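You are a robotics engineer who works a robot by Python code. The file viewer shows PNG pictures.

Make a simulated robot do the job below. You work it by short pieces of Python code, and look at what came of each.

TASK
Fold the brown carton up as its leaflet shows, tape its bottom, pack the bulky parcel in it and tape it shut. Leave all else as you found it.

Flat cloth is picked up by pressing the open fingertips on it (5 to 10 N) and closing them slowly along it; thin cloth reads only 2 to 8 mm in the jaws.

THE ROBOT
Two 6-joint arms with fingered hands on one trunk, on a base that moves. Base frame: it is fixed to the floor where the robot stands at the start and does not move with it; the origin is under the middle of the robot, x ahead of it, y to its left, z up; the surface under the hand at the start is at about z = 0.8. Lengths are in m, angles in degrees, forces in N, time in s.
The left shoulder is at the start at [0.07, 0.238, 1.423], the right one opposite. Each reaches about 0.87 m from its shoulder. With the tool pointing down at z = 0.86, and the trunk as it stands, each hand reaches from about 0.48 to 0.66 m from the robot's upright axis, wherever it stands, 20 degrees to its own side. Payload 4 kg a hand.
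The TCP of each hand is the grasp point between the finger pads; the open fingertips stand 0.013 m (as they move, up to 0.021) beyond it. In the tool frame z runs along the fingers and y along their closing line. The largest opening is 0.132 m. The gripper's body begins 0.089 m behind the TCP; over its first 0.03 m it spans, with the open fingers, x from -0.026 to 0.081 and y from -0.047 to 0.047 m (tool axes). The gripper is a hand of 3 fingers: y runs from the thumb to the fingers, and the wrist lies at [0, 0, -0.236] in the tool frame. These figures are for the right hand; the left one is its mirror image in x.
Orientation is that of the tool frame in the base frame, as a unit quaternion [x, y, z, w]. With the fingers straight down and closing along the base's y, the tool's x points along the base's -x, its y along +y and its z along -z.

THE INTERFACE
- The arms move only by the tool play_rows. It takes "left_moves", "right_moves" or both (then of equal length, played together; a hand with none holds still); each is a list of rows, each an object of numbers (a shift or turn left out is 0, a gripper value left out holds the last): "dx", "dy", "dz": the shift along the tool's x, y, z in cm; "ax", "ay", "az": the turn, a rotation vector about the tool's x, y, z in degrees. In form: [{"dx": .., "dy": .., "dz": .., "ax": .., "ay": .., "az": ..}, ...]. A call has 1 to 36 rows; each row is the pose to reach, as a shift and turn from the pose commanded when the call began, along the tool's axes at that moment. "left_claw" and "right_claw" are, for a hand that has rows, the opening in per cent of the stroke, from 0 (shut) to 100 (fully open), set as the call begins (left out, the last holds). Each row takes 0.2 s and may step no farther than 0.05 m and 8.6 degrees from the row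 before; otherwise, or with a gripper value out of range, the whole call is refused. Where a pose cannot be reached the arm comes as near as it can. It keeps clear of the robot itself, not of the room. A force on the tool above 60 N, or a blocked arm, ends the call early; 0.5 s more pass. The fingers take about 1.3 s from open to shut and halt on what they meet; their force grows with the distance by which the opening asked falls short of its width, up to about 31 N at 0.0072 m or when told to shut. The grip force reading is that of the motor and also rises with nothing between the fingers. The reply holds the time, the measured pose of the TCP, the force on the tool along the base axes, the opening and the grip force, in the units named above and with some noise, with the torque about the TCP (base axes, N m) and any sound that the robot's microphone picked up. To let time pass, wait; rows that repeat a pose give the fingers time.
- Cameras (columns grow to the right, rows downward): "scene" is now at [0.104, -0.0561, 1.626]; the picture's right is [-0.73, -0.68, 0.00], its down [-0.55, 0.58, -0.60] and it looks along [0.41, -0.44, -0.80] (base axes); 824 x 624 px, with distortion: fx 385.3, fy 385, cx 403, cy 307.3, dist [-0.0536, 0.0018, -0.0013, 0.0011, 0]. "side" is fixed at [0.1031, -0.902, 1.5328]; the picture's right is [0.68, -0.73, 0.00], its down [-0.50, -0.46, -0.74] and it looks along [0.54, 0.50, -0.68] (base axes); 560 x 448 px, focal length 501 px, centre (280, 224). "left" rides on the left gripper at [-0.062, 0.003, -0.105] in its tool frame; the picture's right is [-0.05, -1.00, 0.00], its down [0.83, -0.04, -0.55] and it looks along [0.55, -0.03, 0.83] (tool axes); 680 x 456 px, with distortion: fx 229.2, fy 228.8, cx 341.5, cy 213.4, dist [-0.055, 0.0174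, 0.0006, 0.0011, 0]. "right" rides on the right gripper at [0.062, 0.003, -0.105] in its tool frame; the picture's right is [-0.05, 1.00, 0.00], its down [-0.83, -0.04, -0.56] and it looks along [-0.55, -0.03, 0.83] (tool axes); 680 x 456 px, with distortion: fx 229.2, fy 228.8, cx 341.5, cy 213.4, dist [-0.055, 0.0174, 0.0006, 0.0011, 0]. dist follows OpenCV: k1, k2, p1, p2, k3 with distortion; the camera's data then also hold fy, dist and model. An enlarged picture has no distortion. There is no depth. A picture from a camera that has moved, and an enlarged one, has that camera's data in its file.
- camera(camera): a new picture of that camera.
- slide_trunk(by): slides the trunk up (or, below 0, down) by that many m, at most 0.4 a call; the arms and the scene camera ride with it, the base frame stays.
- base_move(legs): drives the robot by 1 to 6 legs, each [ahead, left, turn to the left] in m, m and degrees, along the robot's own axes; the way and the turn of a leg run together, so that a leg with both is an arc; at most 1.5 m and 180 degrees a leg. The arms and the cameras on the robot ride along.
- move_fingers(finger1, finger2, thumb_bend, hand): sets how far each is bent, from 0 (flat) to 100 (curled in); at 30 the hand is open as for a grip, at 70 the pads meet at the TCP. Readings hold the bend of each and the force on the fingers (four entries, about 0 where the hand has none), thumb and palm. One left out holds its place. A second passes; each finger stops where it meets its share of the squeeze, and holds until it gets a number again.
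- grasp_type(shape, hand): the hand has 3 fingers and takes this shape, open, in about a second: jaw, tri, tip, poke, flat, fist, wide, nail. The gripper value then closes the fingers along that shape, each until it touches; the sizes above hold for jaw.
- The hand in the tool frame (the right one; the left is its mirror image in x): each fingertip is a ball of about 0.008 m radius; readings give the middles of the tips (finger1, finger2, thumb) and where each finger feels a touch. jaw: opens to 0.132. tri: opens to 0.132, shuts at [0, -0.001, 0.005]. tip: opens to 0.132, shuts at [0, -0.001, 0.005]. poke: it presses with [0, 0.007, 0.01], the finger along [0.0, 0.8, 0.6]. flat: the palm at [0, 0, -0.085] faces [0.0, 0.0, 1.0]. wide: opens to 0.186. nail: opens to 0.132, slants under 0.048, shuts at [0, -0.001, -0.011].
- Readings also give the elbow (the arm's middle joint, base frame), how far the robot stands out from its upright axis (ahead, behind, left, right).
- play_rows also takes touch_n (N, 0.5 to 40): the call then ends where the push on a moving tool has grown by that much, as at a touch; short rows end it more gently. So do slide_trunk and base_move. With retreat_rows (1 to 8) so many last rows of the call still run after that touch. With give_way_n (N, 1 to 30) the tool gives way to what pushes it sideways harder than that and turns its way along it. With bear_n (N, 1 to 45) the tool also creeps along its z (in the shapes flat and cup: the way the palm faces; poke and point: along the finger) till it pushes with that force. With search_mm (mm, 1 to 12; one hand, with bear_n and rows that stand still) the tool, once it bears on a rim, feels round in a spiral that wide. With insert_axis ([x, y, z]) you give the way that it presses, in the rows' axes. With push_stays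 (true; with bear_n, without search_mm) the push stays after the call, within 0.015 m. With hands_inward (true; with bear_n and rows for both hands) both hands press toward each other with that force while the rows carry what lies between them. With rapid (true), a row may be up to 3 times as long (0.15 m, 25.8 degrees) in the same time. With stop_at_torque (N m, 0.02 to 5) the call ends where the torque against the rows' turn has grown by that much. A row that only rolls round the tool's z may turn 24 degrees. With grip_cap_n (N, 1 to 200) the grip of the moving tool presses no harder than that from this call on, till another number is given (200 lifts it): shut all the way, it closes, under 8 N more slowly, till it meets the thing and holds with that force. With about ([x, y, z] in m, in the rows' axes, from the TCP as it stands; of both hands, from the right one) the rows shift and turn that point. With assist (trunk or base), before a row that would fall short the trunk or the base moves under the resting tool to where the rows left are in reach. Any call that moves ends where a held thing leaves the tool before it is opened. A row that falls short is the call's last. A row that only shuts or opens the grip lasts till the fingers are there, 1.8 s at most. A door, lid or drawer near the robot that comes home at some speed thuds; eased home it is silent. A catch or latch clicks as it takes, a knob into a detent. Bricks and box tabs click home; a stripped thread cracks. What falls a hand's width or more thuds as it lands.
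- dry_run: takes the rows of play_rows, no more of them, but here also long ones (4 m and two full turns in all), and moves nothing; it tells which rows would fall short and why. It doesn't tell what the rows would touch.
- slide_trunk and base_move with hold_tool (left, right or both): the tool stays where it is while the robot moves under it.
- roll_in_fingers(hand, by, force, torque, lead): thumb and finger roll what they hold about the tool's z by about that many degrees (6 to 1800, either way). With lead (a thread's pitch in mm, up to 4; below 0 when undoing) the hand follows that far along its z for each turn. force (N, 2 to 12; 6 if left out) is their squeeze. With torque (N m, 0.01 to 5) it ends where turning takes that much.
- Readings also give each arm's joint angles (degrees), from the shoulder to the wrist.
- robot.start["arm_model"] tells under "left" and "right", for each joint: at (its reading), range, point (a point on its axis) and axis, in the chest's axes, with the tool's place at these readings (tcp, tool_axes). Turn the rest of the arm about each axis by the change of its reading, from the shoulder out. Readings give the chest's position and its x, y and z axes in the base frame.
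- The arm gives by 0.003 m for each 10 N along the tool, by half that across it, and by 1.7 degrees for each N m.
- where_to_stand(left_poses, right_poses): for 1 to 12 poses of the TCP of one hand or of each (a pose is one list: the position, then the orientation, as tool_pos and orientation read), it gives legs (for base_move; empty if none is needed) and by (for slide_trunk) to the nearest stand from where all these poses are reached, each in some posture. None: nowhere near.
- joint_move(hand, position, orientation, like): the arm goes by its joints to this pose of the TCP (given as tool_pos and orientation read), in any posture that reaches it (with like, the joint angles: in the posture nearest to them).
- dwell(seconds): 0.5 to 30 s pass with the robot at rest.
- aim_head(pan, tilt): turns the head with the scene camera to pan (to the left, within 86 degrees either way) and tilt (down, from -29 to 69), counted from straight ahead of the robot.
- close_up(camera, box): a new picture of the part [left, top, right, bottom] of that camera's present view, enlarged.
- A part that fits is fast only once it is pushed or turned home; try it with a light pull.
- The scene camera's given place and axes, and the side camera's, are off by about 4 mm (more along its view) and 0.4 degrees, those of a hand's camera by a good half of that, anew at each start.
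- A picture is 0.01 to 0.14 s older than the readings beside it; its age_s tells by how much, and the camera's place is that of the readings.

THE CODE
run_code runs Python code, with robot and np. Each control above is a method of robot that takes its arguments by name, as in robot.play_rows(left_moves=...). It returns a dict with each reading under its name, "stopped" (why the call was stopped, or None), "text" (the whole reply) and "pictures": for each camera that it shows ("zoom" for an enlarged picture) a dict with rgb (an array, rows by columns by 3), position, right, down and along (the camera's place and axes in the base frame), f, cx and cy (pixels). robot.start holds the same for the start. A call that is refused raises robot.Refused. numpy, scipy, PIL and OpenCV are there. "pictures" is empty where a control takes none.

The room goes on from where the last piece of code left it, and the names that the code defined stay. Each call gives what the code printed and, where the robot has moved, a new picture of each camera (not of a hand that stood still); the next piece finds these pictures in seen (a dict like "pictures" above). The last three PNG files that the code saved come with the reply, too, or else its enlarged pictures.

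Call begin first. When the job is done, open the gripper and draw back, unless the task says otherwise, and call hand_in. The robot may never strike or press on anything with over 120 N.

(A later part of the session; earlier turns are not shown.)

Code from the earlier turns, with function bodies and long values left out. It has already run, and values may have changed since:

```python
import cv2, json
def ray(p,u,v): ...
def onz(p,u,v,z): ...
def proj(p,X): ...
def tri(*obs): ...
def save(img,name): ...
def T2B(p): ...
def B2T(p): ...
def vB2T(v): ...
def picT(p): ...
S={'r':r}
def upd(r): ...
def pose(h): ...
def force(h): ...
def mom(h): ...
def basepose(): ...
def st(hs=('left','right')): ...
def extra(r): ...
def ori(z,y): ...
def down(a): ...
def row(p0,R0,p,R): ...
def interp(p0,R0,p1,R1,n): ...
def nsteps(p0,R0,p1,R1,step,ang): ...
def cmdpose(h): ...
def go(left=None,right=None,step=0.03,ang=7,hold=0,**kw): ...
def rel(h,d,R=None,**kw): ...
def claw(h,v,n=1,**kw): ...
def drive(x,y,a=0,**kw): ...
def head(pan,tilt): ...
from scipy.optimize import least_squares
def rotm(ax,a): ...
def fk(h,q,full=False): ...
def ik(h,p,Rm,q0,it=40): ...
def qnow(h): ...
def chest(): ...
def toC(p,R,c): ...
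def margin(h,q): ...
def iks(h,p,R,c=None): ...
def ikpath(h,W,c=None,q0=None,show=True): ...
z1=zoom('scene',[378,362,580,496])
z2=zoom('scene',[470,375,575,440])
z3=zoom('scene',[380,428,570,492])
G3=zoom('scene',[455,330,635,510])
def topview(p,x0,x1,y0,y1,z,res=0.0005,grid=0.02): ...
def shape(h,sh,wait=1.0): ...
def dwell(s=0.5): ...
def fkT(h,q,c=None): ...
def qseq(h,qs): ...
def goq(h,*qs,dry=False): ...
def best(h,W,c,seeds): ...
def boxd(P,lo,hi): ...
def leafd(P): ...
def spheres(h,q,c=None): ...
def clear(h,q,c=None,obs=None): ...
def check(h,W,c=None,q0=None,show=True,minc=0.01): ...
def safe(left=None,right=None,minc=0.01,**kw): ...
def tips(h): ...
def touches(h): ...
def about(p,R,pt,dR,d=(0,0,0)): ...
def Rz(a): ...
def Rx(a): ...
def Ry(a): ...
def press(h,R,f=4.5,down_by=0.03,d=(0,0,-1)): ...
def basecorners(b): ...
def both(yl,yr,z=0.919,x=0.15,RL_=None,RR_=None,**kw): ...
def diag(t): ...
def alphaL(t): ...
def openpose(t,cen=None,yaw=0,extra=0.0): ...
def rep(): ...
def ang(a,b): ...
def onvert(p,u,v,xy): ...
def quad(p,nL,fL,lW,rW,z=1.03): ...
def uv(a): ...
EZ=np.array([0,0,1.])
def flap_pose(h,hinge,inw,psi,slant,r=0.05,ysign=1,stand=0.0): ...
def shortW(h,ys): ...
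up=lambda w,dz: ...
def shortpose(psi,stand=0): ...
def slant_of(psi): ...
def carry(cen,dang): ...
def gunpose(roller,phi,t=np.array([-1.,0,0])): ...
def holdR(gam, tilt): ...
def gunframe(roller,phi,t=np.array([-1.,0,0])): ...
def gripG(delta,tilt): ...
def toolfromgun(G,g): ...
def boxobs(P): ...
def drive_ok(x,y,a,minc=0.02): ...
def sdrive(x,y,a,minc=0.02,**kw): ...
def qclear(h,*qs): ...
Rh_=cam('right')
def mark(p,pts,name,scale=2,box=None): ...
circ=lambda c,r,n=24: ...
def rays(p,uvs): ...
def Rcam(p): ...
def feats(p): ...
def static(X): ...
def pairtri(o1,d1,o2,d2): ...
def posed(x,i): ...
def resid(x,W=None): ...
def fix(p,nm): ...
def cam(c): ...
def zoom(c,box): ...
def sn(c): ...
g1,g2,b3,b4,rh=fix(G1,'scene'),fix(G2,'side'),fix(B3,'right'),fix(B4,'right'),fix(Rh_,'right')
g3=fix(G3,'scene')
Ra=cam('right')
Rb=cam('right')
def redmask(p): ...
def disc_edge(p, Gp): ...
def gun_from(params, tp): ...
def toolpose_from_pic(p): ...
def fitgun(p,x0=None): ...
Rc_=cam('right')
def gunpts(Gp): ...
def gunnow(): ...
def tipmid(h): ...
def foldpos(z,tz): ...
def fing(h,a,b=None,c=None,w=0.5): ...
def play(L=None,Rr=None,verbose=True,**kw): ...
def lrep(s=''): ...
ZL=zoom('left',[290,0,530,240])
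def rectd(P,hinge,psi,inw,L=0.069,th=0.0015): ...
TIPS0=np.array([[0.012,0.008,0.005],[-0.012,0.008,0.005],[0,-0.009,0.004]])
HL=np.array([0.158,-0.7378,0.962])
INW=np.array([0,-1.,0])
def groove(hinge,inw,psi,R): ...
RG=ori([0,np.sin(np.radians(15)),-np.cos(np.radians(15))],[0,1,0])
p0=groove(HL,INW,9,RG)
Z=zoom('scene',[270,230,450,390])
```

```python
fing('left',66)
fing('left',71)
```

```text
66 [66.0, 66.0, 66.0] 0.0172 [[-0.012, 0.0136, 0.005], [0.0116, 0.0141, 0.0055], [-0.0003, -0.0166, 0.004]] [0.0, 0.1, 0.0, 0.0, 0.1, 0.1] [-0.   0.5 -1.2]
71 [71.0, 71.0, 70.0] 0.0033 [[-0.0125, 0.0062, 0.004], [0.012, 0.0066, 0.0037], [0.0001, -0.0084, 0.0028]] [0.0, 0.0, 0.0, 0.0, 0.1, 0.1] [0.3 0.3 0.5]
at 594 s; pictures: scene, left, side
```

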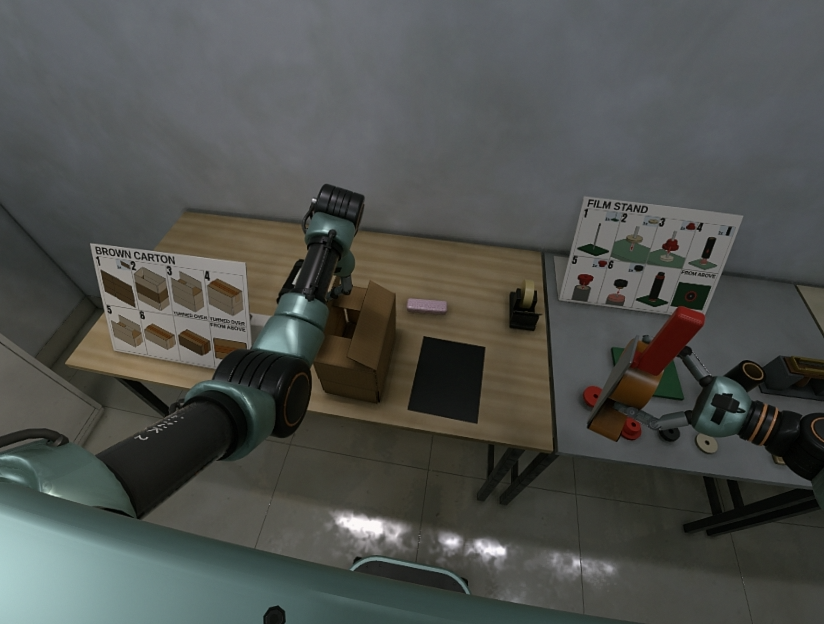

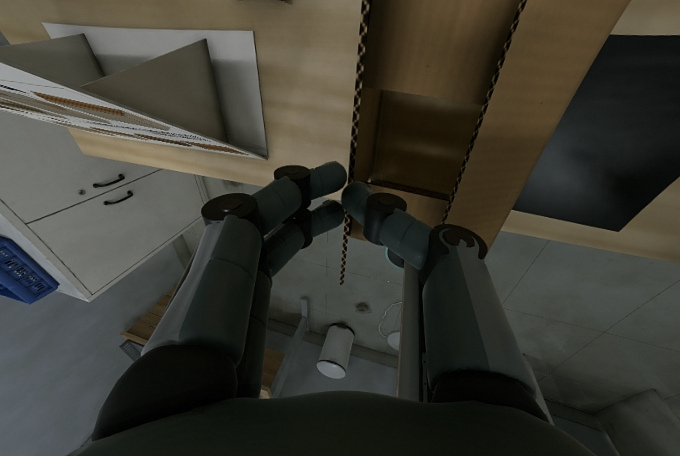

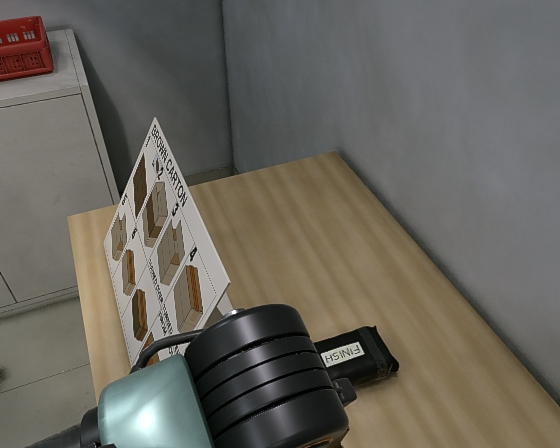

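```python
fing('left',72,72,73)
TIPS0=np.array(S['r']['left_fingertips'])
RG=ori([0,np.sin(np.radians(8)),-np.cos(np.radians(8))],[0,1,0])
p0=groove(HL,INW,9,RG); print(p0)
go(left=(p0+EZ*0.008,RG),hold=1,verbose=False)
ZL=zoom('left',[280,100,440,300]); mark(ZL,[[x,-0.7486,1.030] for x in (0.12,0.14,0.18,0.2)],'a.png',scale=1)
go(left=(p0-EZ*0.002,RG),step=0.002,touch_n=2)
print(touches('left'))
```

```text
72 [71.0, 71.0, 72.0] 0.0009 [[-0.0124, 0.0062, 0.003], [0.0119, 0.0042, 0.0029], [0.0002, -0.0054, 0.0024]] [0.0, 0.0, 0.0, 0.1, 0.0, 0.0] [ 0.2  0.4 -0.5]
[ 0.158  -0.7488  1.0401]
 L p[ 0.1592 -0.7501  1.041 ] z[-0.    0.14 -0.99] y[0.   0.99 0.14] F[ 1.  -0.1  1.3] M[-0.02  0.01 -0.02] gap 0.0008 g 0.9 ff [0.0, 0.0, 0.0, 0.1, 2.0, 0.1] q[40.1, -0.8, 0.0, 59.8, -8.7, -99.8, 89.2]
  t 597.5 base [-0.459 -1.008 -0.1  ] chest z 1.4785 stopped: stopped in row 6 (left hand): the force on the tool changed by as much as was asked; the commanded pose now lies on the row's line, as far along as the tool got ['left_touch: [-, -, [-0.0004, -0.0013, 0.0058]]', 'right_touch: [[0.0099, 0.0532, 0.0061], [-0.0112, 0.0521, 0.0052], [-0.001, -0.0527, 0.0046]]', "left joints allow a turn about the tool's z of: [260.0, -80.0]", "stopped in row 6 (left hand): the force on the tool changed by as much as was asked; the commanded pose now lies on the row's line, as far along as the tool got"]
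[None, None, [0.1596, -0.7506, 1.0351]]
at 597 s; pictures: scene, left, side, a.png
```

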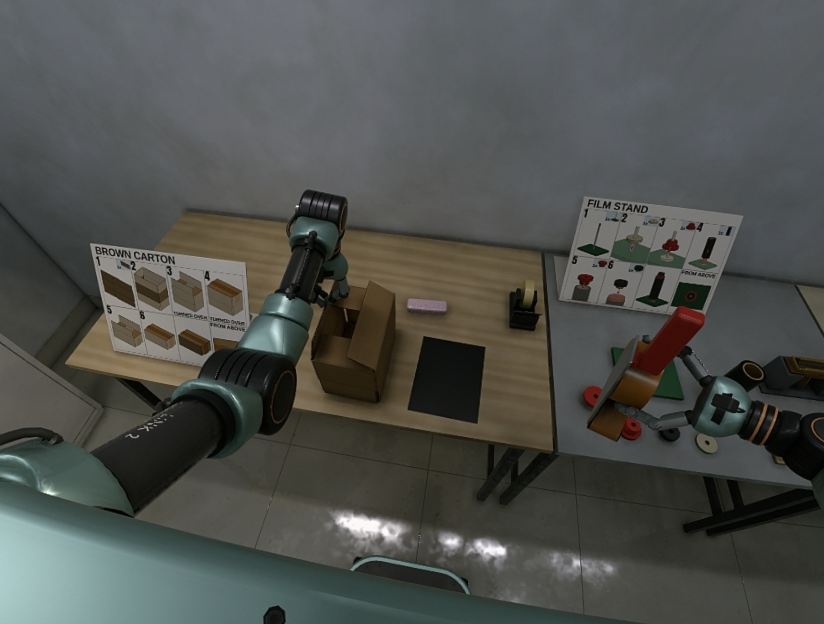

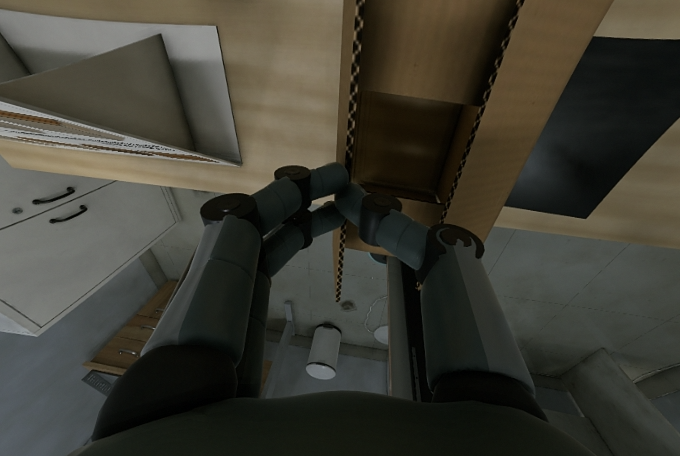

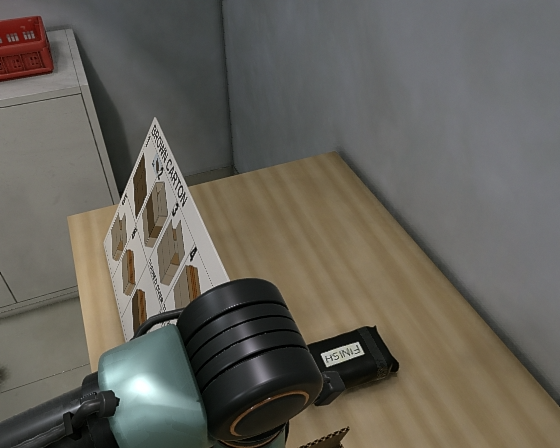

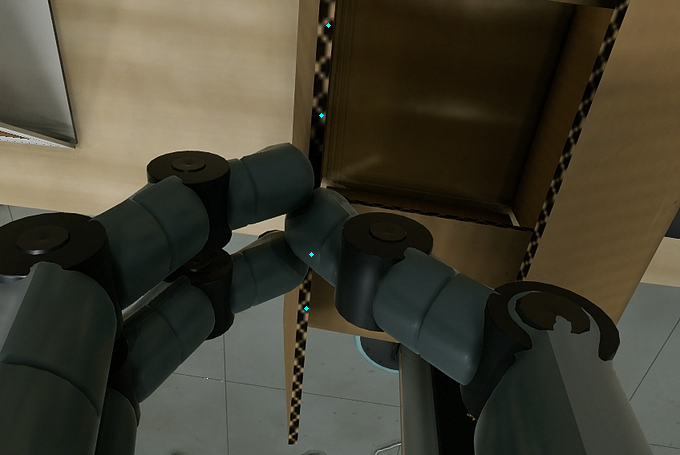

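```python
def arc(psis,dz=-0.001):
    for ps in psis:
        p=groove(HL,INW,ps,RG)+EZ*dz
        r=go(left=(p,RG),step=0.003,hold=2,verbose=False)
        print(ps,pose('left')[0].round(4),force('left').round(1),S['r']['left_finger forces'],S['r']['left_touch'] if 'left_touch' in S['r'] else None)
        if r['stopped'] or np.linalg.norm(force('left'))>13: break
arc([13,18,24,30,37,45])
Z=zoom('scene',[270,250,450,410]); save(np.clip(Z['rgb']*1.5,0,255).astype('u1'),'a.png')
```

```text
13 [ 0.1575 -0.7525  1.0401] [ 1.2 -0.2  4.2] [0.1, 0.0, 0.0, 0.0, 6.7, 0.0] [None, None, [0.0002, -0.0005, 0.0085]]
18 [ 0.1576 -0.7589  1.039 ] [-0.  -0.2  4.2] [0.0, 0.0, 0.0, 0.0, 6.6, 0.1] [None, None, [-0.0006, -0.0008, 0.0065]]
24 [ 0.157  -0.7641  1.0372] [0.7 1.4 3.3] [4.0, 1.9, 0.1, 0.0, 0.1, 0.0] [[-0.0102, -0.0004, 0.0074], [0.009, 0.0003, 0.0066], None]
30 [ 0.1553 -0.7685  1.035 ] [-0.   1.3  6.1] [0.1, 6.7, 0.0, 0.1, 0.1, 0.1] [None, [0.0096, 0.0002, 0.0076], None]
37 [ 0.1569 -0.776   1.028 ] [-0.6  0.5  4.6] [3.7, 2.9, 0.0, 0.0, 0.1, 0.0] [[-0.0103, 0.0014, 0.007], [0.0097, 0.0004, 0.0069], None]
  STOP: stopped in row 2 (left hand): the held thing left the tool; the commanded pose is now the measured one
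45 [ 0.1554 -0.7765  1.0298] [-0.4  1.   3.2] [4.2, 0.1, 0.0, 0.0, 0.1, 0.0] [[-0.0105, -0.0008, 0.0085], None, None]
at 605 s; pictures: scene, left, side, a.png
```

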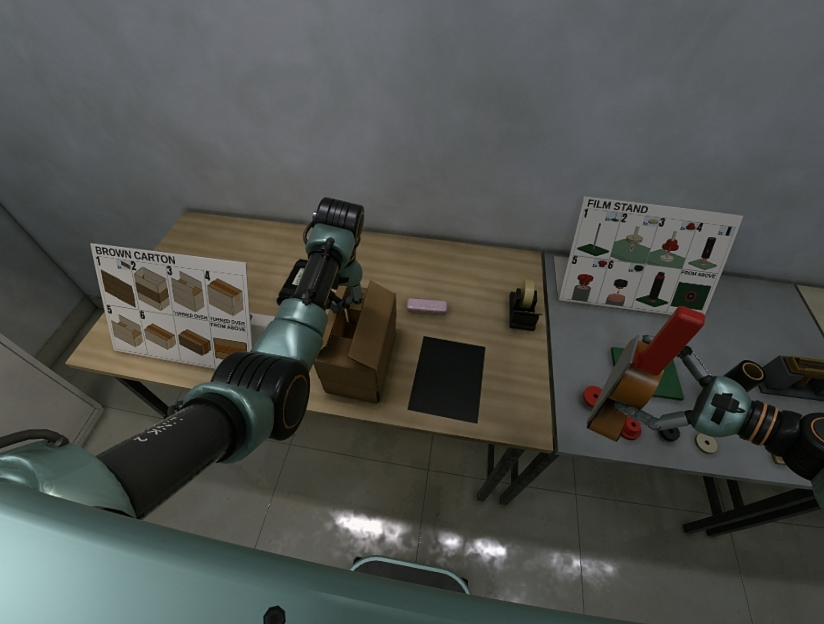

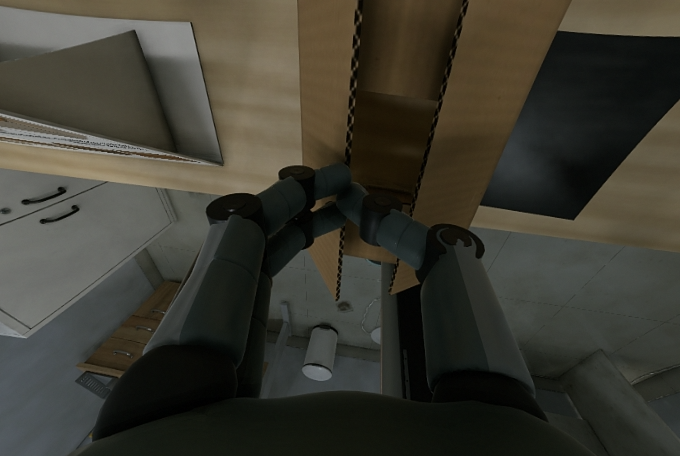

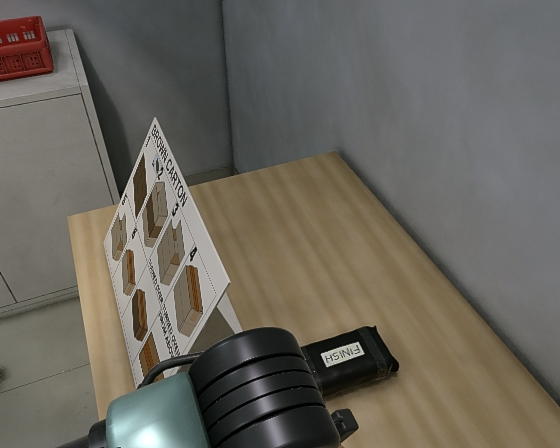

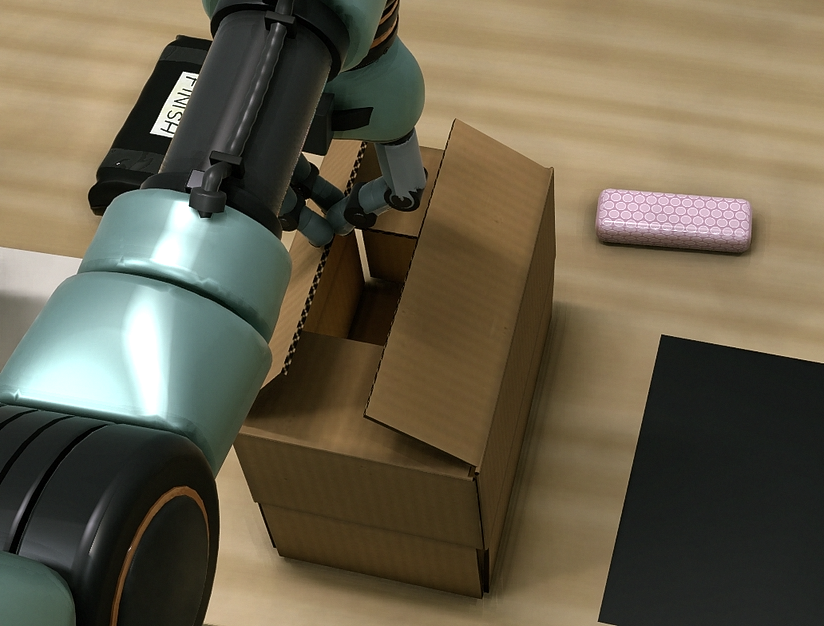

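```python
def arc(psis,dz=-0.001):
    for ps in psis:
        p=groove(HL,INW,ps,RG)+EZ*dz
        for k in range(3):
            r=go(left=(p,RG),step=0.003,hold=2,verbose=False)
            if not(r['stopped'] and 'held thing' in r['stopped']): break
        print(ps,pose('left')[0].round(4),force('left').round(1),S['r']['left_finger forces'],S['r']['left_touch'] if 'left_touch' in S['r'] else None)
        if r['stopped'] or np.linalg.norm(force('left'))>13: break
arc([42,50,58,66,74,82,90])
Z=zoom('scene',[270,250,450,410]); save(np.clip(Z['rgb']*1.5,0,255).astype('u1'),'a.png')
```

```text
42 [ 0.1594 -0.7841  1.0236] [-1.2  0.1  4.8] [0.0, 4.8, 0.1, 0.0, 3.8, 0.0] [None, [0.0112, 0.003, 0.0086], [0.0009, 0.0007, 0.0048]]
50 [ 0.1596 -0.7909  1.018 ] [-1.1 -0.4  5.4] [0.1, 4.2, 0.0, 0.1, 5.2, 0.0] [None, [0.0107, 0.0021, 0.0104], [0.0002, 0.0006, 0.0065]]
58 [ 0.1596 -0.7972  1.0091] [0.8 0.1 4.2] [0.1, 4.1, 0.0, 0.0, 3.8, 0.1] [None, [0.0108, 0.0026, 0.0119], [0.0003, -0.0003, 0.0069]]
66 [ 0.1605 -0.8008  1.0009] [0.1 0.8 5.7] [0.0, 4.4, 0.1, 0.1, 4.8, 0.1] [None, [0.0102, 0.0031, 0.0117], [0.0003, -0.0056, 0.0043]]
  STOP: stopped in row 6 (left hand): the held thing left the tool; the commanded pose is now the measured one
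74 [ 0.1624 -0.8053  0.9955] [ 3.2  1.7 13.9] [0.1, 6.9, 0.0, 0.0, 18.5, 0.1] [None, [0.0136, 0.0014, 0.011], [-0.0017, -0.0189, -0.0009]]
at 615 s; pictures: scene, left, side, a.png
```

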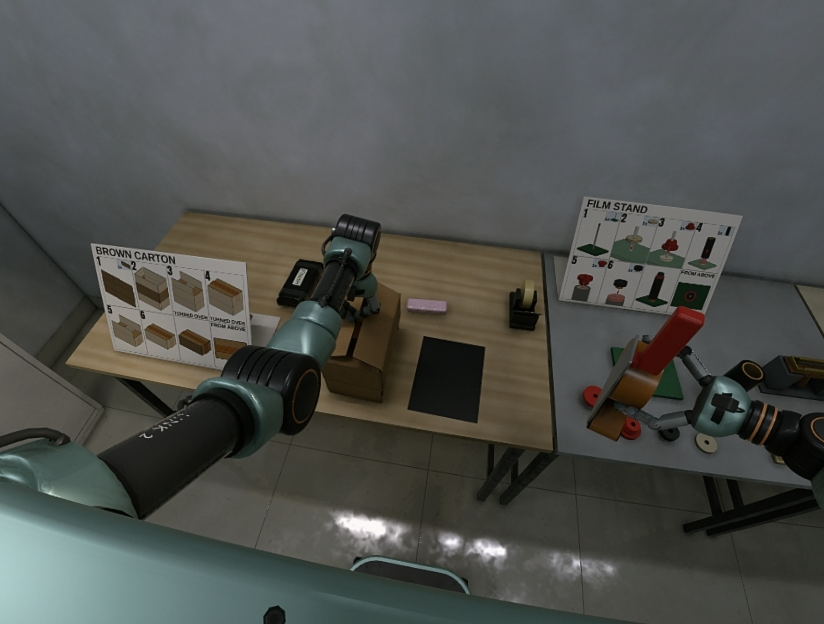

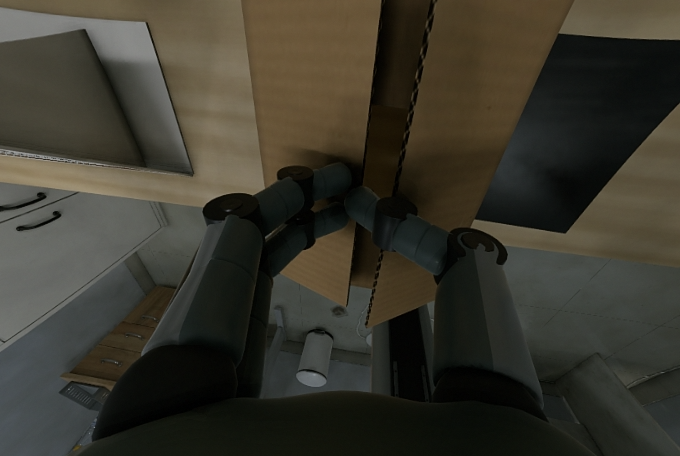

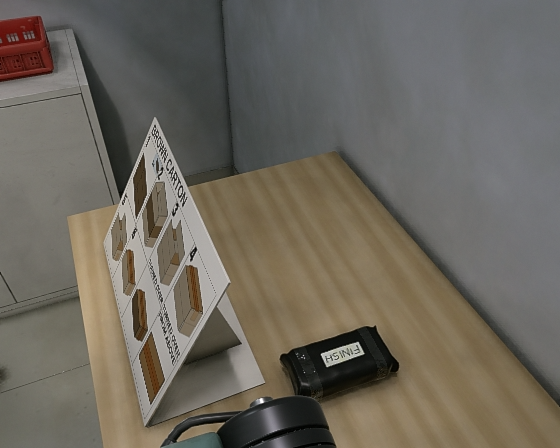

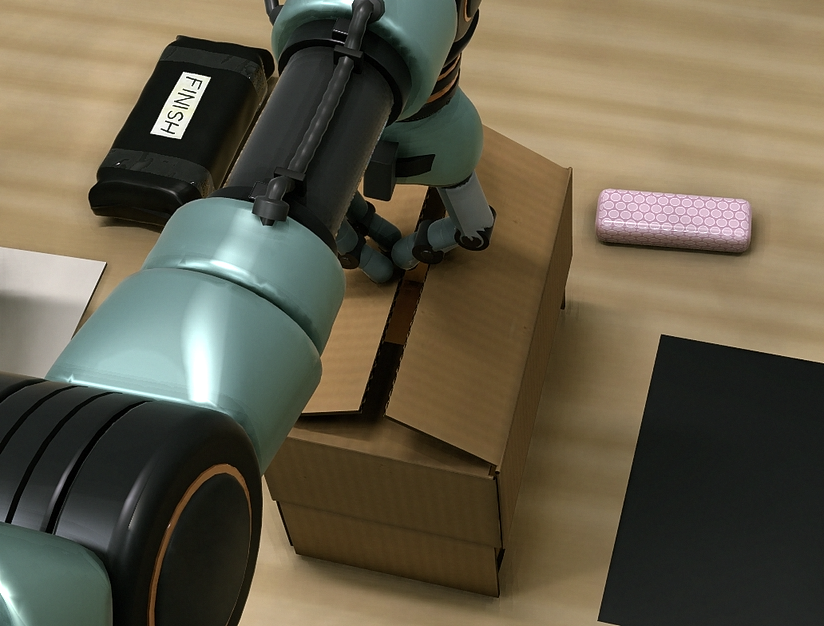

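```python
print(onz(Z,497,471,0.962),onz(Z,571,168,0.962))
p,R=pose('left')
go(left=(p+np.array([0,0.001,0.006]),RG),step=0.003,hold=1); print(S['r']['left_finger forces'])
p,R=pose('left')
for k in range(3):
    r=go(left=(np.array([0.16,-0.797,1.016]),RG),step=0.003,hold=1)
    if not r['stopped']: break
Z=zoom('scene',[270,250,450,410]); save(np.clip(Z['rgb']*1.5,0,255).astype('u1'),'a.png')
print(tips('left').round(4))
```

```text
[ 0.0488 -0.8891  0.962 ] [ 0.2682 -0.8914  0.962 ]
 L p[ 0.1611 -0.8046  0.9996] z[ 0.    0.14 -0.99] y[-0.    0.99  0.14] F[-1.3  0.6  1.9] M[ 0.03  0.03 -0.01] gap 0.0054 g 0.8 ff [0.9, 1.1, 0.0, 0.0, 0.5, 0.0] q[41.9, -6.6, 0.0, 48.3, -12.9, -91.1, 94.4]
  t 616.4 base [-0.459 -1.008 -0.1  ] chest z 1.4778 stopped: None ['left_touch: [[-0.0107, 0.0019, 0.0116], [0.0123, 0.0007, 0.0109], [0.0005, -0.0075, 0.0047]]', 'right_touch: [[0.0096, 0.053, 0.0064], [-0.0115, 0.0527, 0.005], [-0.0015, -0.0517, 0.0045]]', "left joints allow a turn about the tool's z of: [260.0, -70.0]"]
[0.9, 1.1, 0.0, 0.0, 0.5, 0.0]
 L p[ 0.1619 -0.8052  1.0028] z[ 0.    0.14 -0.99] y[-0.    0.99  0.14] F[-0.3  0.1  2.3] M[ 0.05 -0.01 -0.01] gap 0.007 g 1.1 ff [2.9, 0.0, 0.0, 0.0, 0.0, 0.0] q[41.7, -6.6, 0.0, 49.3, -12.9, -91.8, 94.3]
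  t 617.2 base [-0.459 -1.008 -0.1  ] chest z 1.4778 stopped: stopped in row 2 (left hand): the held thing left the tool; the commanded pose is now the measured one ['left_touch: [[-0.0107, 0.0015, 0.0114], -, -]', 'right_touch: [[0.0106, 0.0526, 0.0059], [-0.0113, 0.053, 0.0052], [-0.0006, -0.0516, 0.0047]]', "left joints allow a turn about the tool's z of: [260.0, -70.0]", 'stopped in row 2 (left hand): the held thing left the tool; the commanded pose is now the measured one']
 L p[ 0.1611 -0.7967  1.0138] z[-0.    0.14 -0.99] y[-0.    0.99  0.14] F[ 0.1 -0.8  0.7] M[-0.   -0.01  0.  ] gap 0.0067 g 0.1 ff [0.1, 0.0, 0.0, 0.1, 0.2, 0.0] q[40.8, -5.8, 0.0, 53.0, -12.4, -94.5, 93.1]
  t 619.0 base [-0.459 -1.008 -0.1  ] chest z 1.4778 stopped: None ['right_touch: [[0.0097, 0.0532, 0.0053], [-0.0111, 0.053, 0.0052], [-0.0009, -0.0522, 0.0048]]', "left joints allow a turn about the tool's z of: [260.0, -80.0]"]
[[ 0.173  -0.7927  1.0123]
 [ 0.1491 -0.7916  1.0118]
 [ 0.1607 -0.8115  1.013 ]]
at 619 s; pictures: scene, left, side, a.png
```

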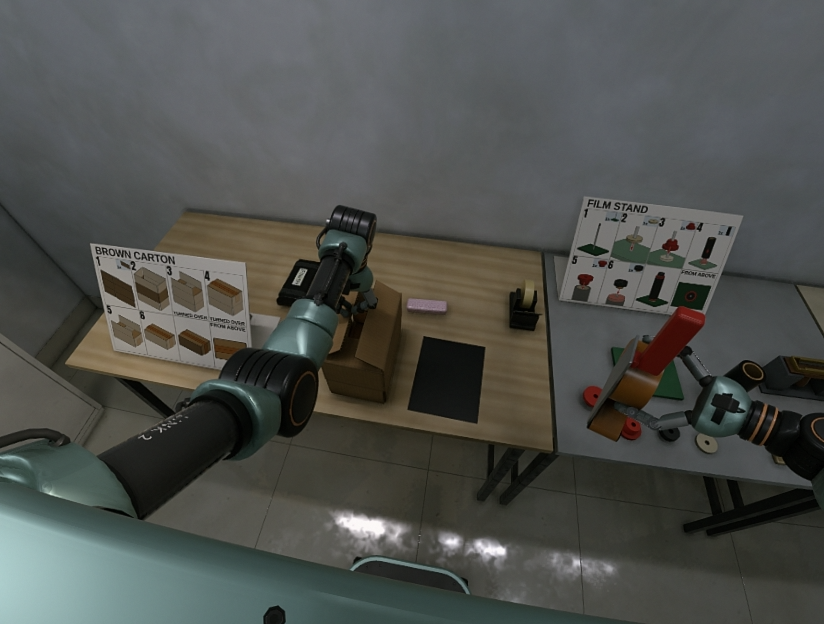

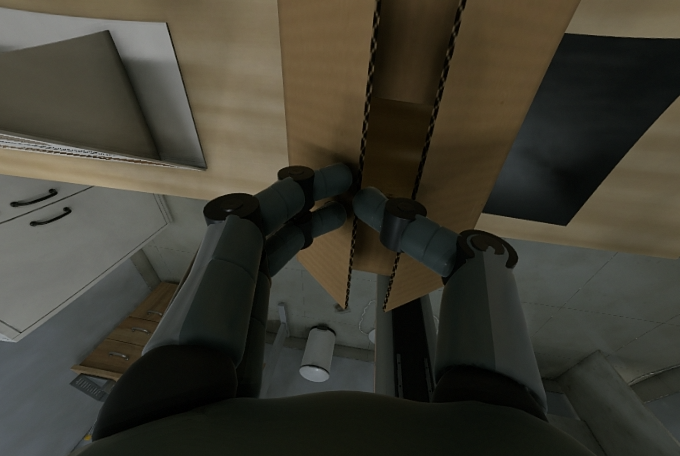

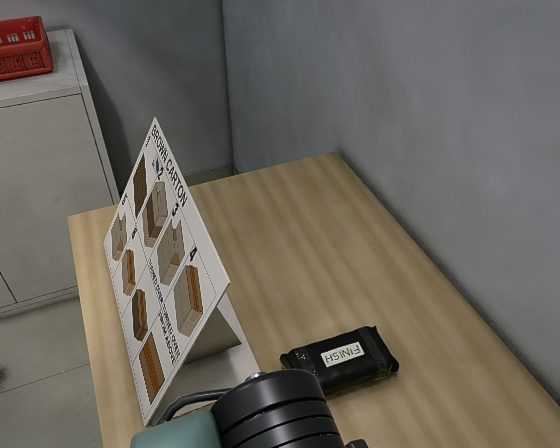

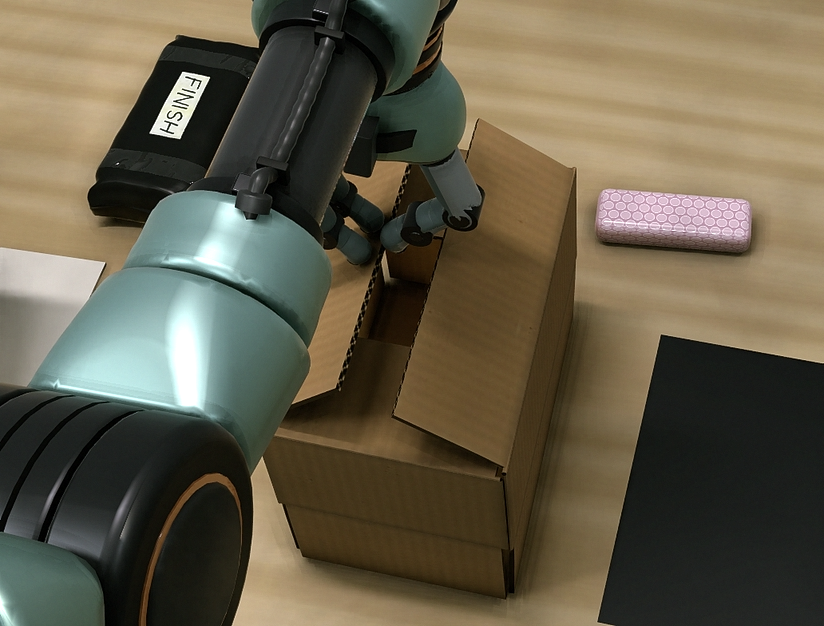

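```python
safe(left=[(np.array([0.16,-0.797,1.05]),RG),(np.array([0.13,-0.68,1.09]),holdR(25,40))],hold=1)
Z=zoom('scene',[280,250,460,410]); save(np.clip(Z['rgb']*1.5,0,255).astype('u1'),'a.png')
```

```text
l [ 0.16  -0.797  1.05 ] q [  41.   -6.   58.  -13. -100.   92.] err 0.000 mg 15 jump 3 clear (0.245, 'leaflet')
    l [ 0.13 -0.68  1.09] q [ 25.  31.  72.  67. -88.  18.] err 0.000 mg 15 jump 7 clear (0.134, 'leaflet')
 L p[ 0.1295 -0.679   1.0903] z[ 0.27 -0.58 -0.76] y[ 0.91  0.42 -0.  ] F[ 0.4  0.5 -0.2] M[ 0.   -0.01  0.03] gap 0.0067 g 0.0 ff [0.1, 0.0, 0.0, 0.0, 0.1, 0.0] q[25.0, 31.7, 0.0, 72.6, 67.3, -87.5, 18.5]
  t 622.5 base [-0.459 -1.008 -0.1  ] chest z 1.4778 stopped: None ['right_touch: [[0.0102, 0.053, 0.0059], [-0.0109, 0.0533, 0.0048], [-0.0008, -0.0519, 0.0042]]', "left joints allow a turn about the tool's z of: [190.0, -150.0]"]
at 622 s; pictures: scene, left, side, a.png
```

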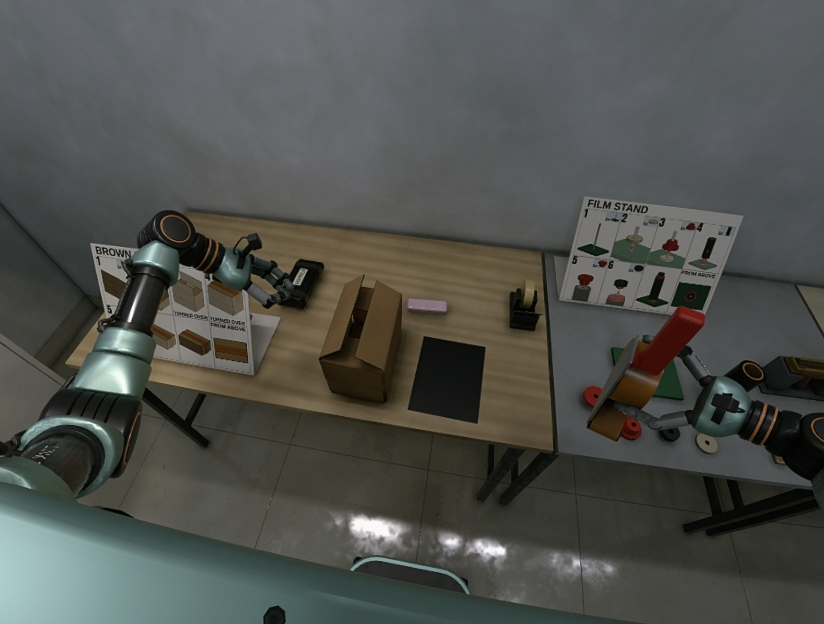

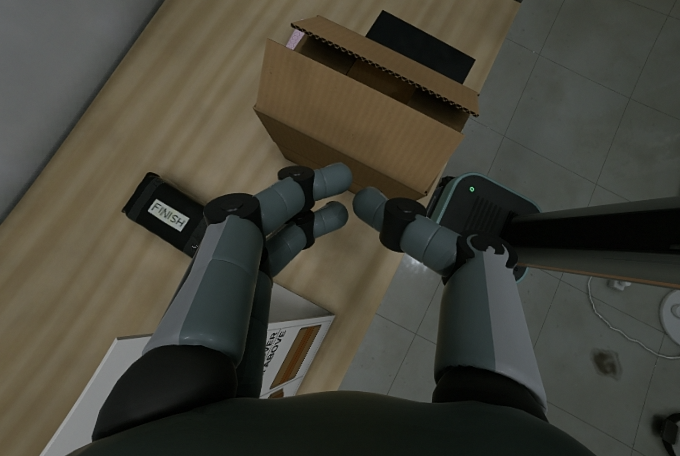

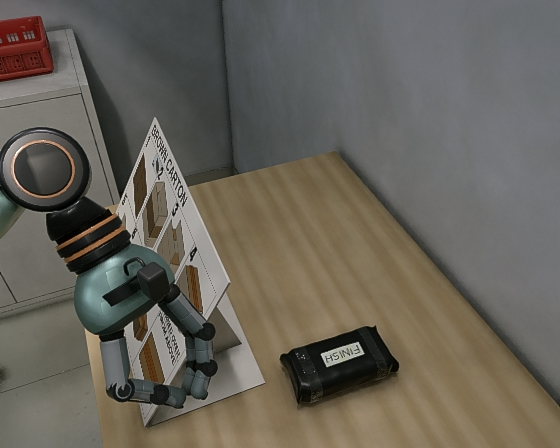

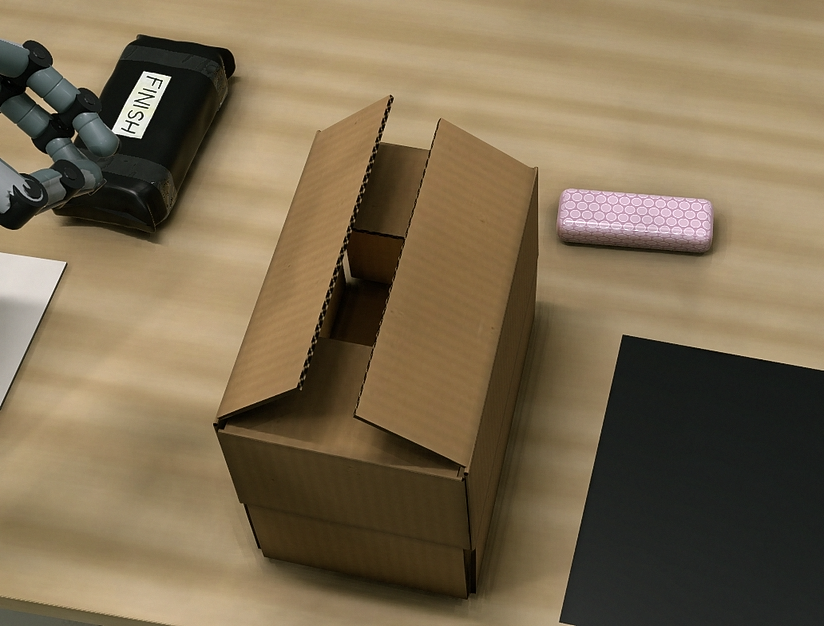

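```python
C4={n:onz(Z,u,v,0.962) for n,(u,v) in dict(nl=(215,425),nr=(468,470),fr=(538,168),fl=(317,132)).items()}
for n in C4: print(n,C4[n].round(4))
print(np.mean(list(C4.values()),0))
G1=zoom('scene',[570,295,740,450]); save(np.clip(G1['rgb']*1.5,0,255).astype('u1'),'a.png')
G2=cam('right'); save(np.clip(G2['rgb']*1.5,0,255).astype('u1'),'b.png')
import glob,os
print(sorted(glob.glob('*.png')))
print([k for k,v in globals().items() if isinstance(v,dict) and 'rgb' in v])
```

```text
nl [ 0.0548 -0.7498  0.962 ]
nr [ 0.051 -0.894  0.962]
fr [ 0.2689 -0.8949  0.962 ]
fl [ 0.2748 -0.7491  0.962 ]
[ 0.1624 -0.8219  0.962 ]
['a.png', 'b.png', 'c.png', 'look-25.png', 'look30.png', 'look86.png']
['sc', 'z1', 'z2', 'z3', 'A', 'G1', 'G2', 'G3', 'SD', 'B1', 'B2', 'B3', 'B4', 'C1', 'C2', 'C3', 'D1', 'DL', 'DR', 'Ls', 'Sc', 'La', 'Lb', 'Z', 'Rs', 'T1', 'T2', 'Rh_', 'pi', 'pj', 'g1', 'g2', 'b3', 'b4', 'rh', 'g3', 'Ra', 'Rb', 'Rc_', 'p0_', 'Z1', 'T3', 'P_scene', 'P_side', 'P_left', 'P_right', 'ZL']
at 622 s; pictures: a.png, b.png
```

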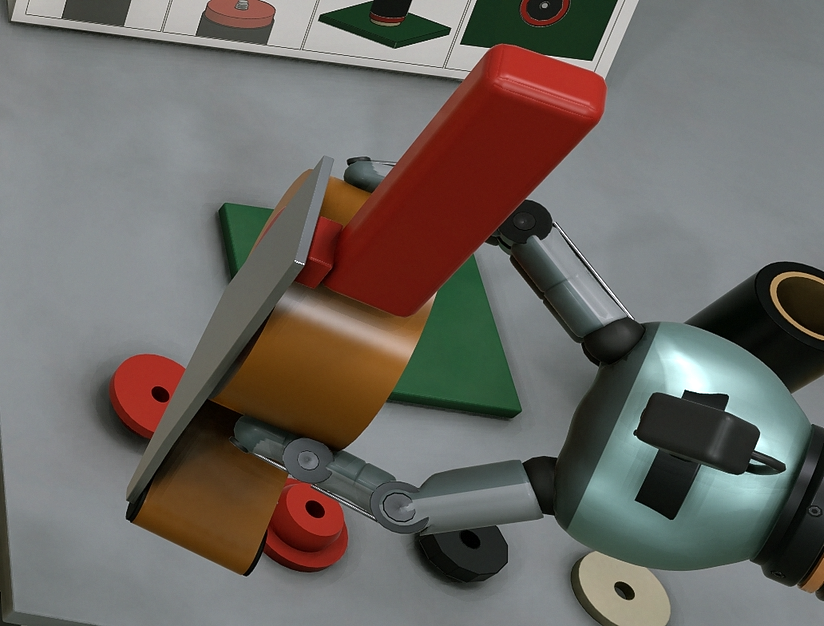

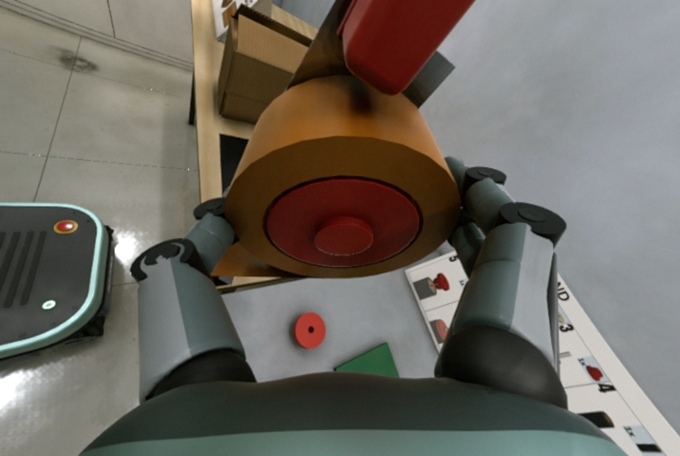

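```python
def mosaic(ps,name,w=560,gain=1.5):
    ims=[cv2.resize(np.clip(p['rgb']*gain,0,255).astype('u1'),(w,int(w*0.72)),interpolation=cv2.INTER_AREA) for p in ps]
    if len(ims)%2: ims.append(np.zeros_like(ims[0]))
    save(np.vstack([np.hstack(ims[i:i+2]) for i in range(0,len(ims),2)]),name)
mosaic([g1,g2,g3,G3],'a.png'); mosaic([Ra,Rb,Rc_,Rh_],'b.png'); mosaic([z1,z2,z3,b3,b4,rh],'c.png')
```

```text
at 622 s; pictures: a.png, b.png, c.png
```

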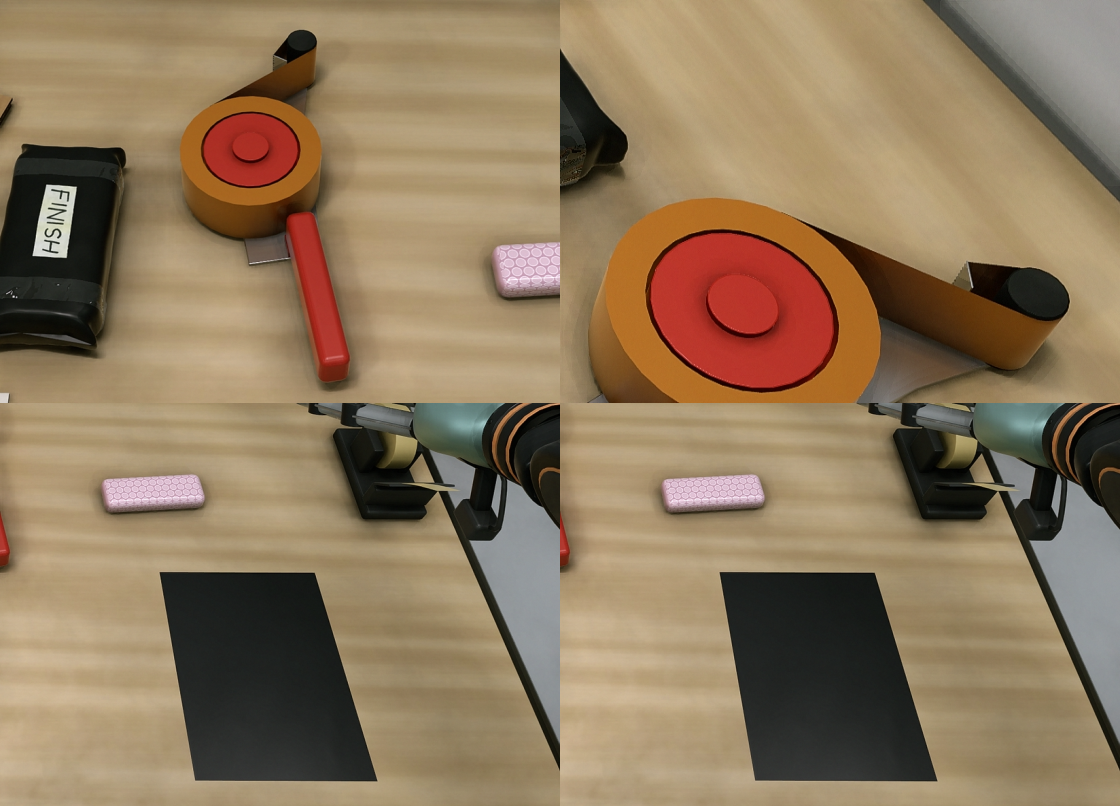

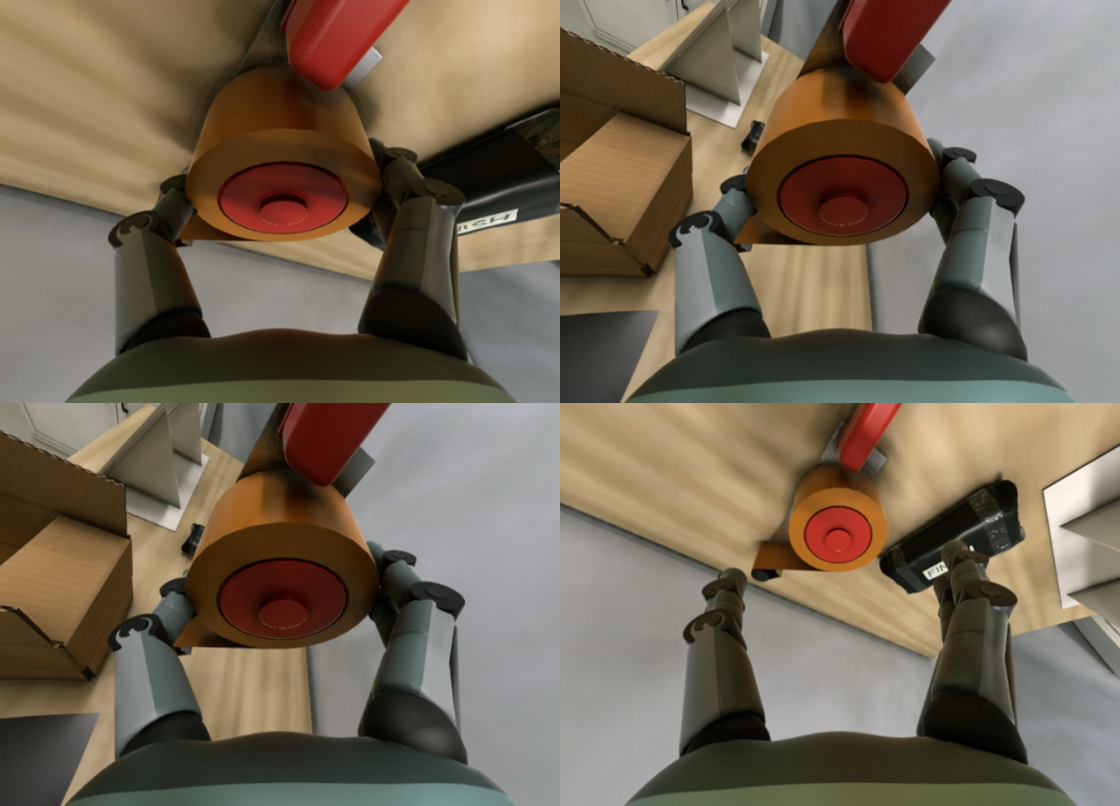

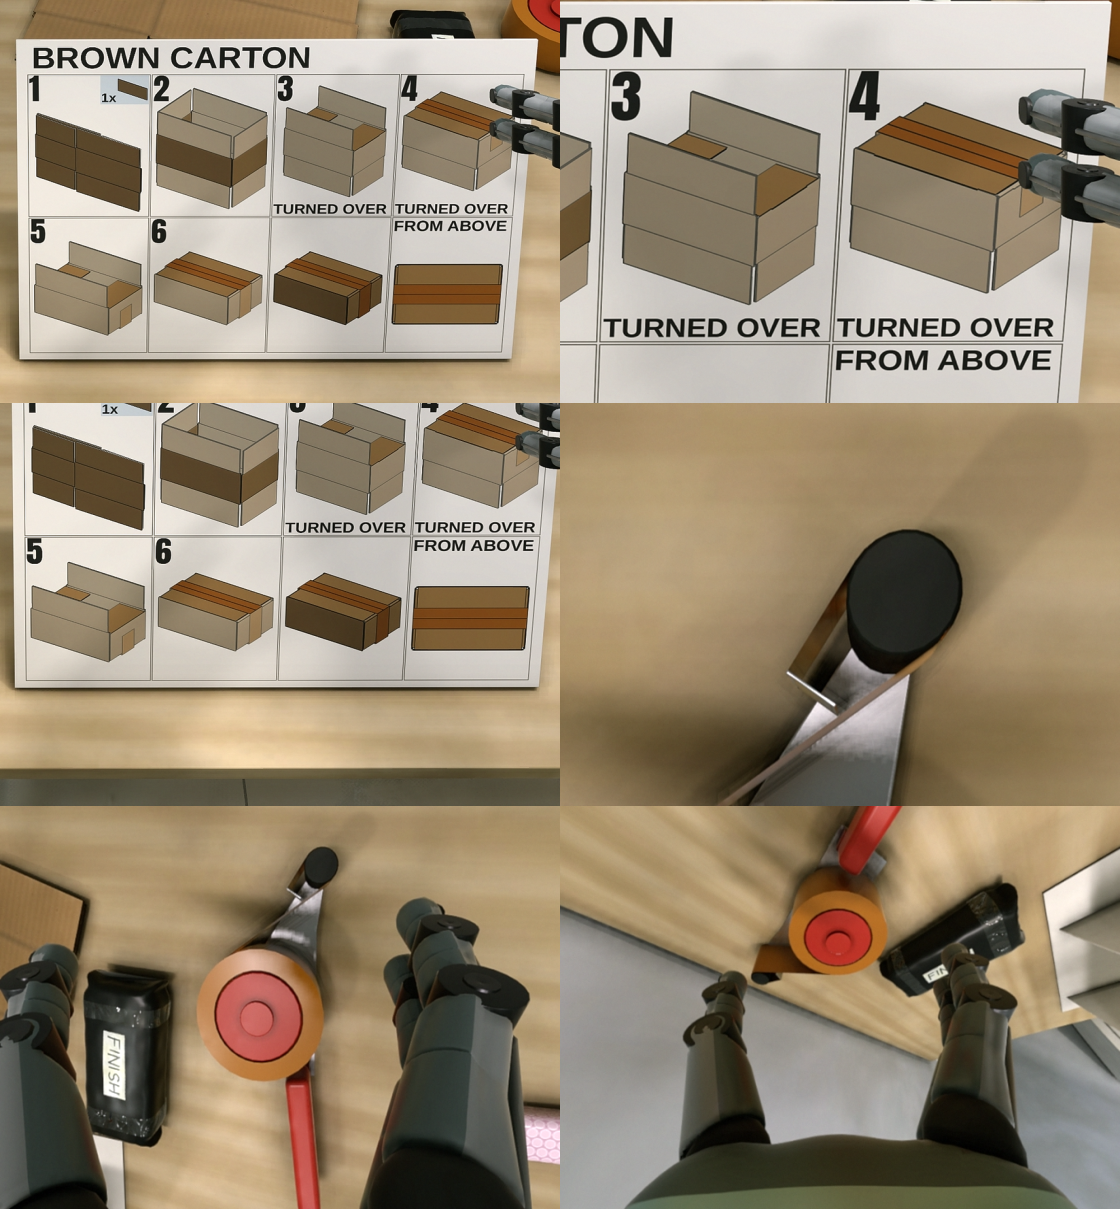

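```python
BC=np.array([0.1624,-0.822,0.962])
def RT_(tl): return ori([0,np.sin(np.radians(tl)),-np.cos(np.radians(tl))],[0,1,0])
safe(left=[(np.array([0.16,-0.80,1.07]),RT_(8)),(BC+[0,0,0.06],RT_(10))],left_claw=31,hold=2)
print(tips('left').round(4))
for z,tl in ((0.046,10),(0.038,8),(0.030,6),(0.023,4),(0.018,2),(0.014,0)):
    for k in range(3):
        r=go(left=(BC+[0,0,z],RT_(tl)),step=0.003,hold=2,verbose=False)
        if not(r['stopped'] and 'held thing' in r['stopped']): break
    print(z,pose('left')[0].round(4),force('left').round(1),S['r']['left_finger forces'],S['r']['left_finger_gap'])
    if np.linalg.norm(force('left'))>12: break
Z=zoom('scene',[280,250,460,410]); save(np.clip(Z['rgb']*1.5,0,255).astype('u1'),'a.png'); print(tips('left').round(4))
```

```text
l [ 0.16 -0.8   1.07] q [  42.   -7.   61.  -13. -103.   92.] err 0.000 mg 12 jump 7 clear (0.142, 'leaflet')
    l [ 0.162 -0.822  1.022] q [ 43.  -9.  50. -17. -94.  95.] err 0.000 mg 14 jump 4 clear (0.263, 'leaflet')
 L p[ 0.1625 -0.8236  1.0214] z[-0.    0.17 -0.99] y[0.   0.99 0.17] F[ 0.7 -0.4  0.2] M[ 0.01 -0.    0.  ] gap 0.0416 g 0.1 ff [0.0, 0.0, 0.0, 0.0, 0.1, 0.1] q[42.0, -9.5, 0.0, 51.6, -16.8, -94.9, 95.1]
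  t 625.9 base [-0.459 -1.008 -0.1  ] chest z 1.4795 stopped: None ['left_mean force: [0.23, -0.43, -0.42]', 'right_mean force: [-0.17, -0.51, -3.92]', 'right_touch: [[0.0096, 0.0533, 0.0061], [-0.0112, 0.0532, 0.005], [-0.0009, -0.0513, 0.0045]]', "left joints allow a turn about the tool's z of: [260.0, -70.0]"]
[[ 0.1744 -0.7956  1.0211]
 [ 0.1512 -0.7954  1.0214]
 [ 0.1623 -0.8524  1.0121]]
0.046 [ 0.1614 -0.8207  1.01  ] [ 0.7 -0.9  3.2] [0.3, 0.7, 0.1, 0.0, 1.2, 0.0] 0.0405
0.038 [ 0.1621 -0.8206  1.002 ] [ 0.3 -0.7  3.5] [1.1, 0.6, 0.1, 0.0, 1.6, 0.1] 0.0406
0.03 [ 0.163  -0.8214  0.9947] [-1.7 -0.3  7.2] [3.9, 0.0, 0.0, 0.1, 2.8, 0.0] 0.0412
0.023 [ 0.1621 -0.8216  0.9883] [-0.8  1.   9.5] [0.8, 4.1, 0.0, 0.0, 4.2, 0.0] 0.0406
0.018 [ 0.1619 -0.8199  0.9854] [-0.1  0.8 10.6] [0.0, 5.3, 0.0, 0.0, 4.9, 0.0] 0.0402
0.014 [ 0.1617 -0.8215  0.9819] [-2.   2.  10.5] [1.6, 3.9, 0.0, 0.0, 4.6, 0.0] 0.0404
[[ 0.1737 -0.7919  0.9764]
 [ 0.1496 -0.7938  0.9764]
 [ 0.1619 -0.8511  0.9783]]
at 633 s; pictures: scene, left, side, a.png
```

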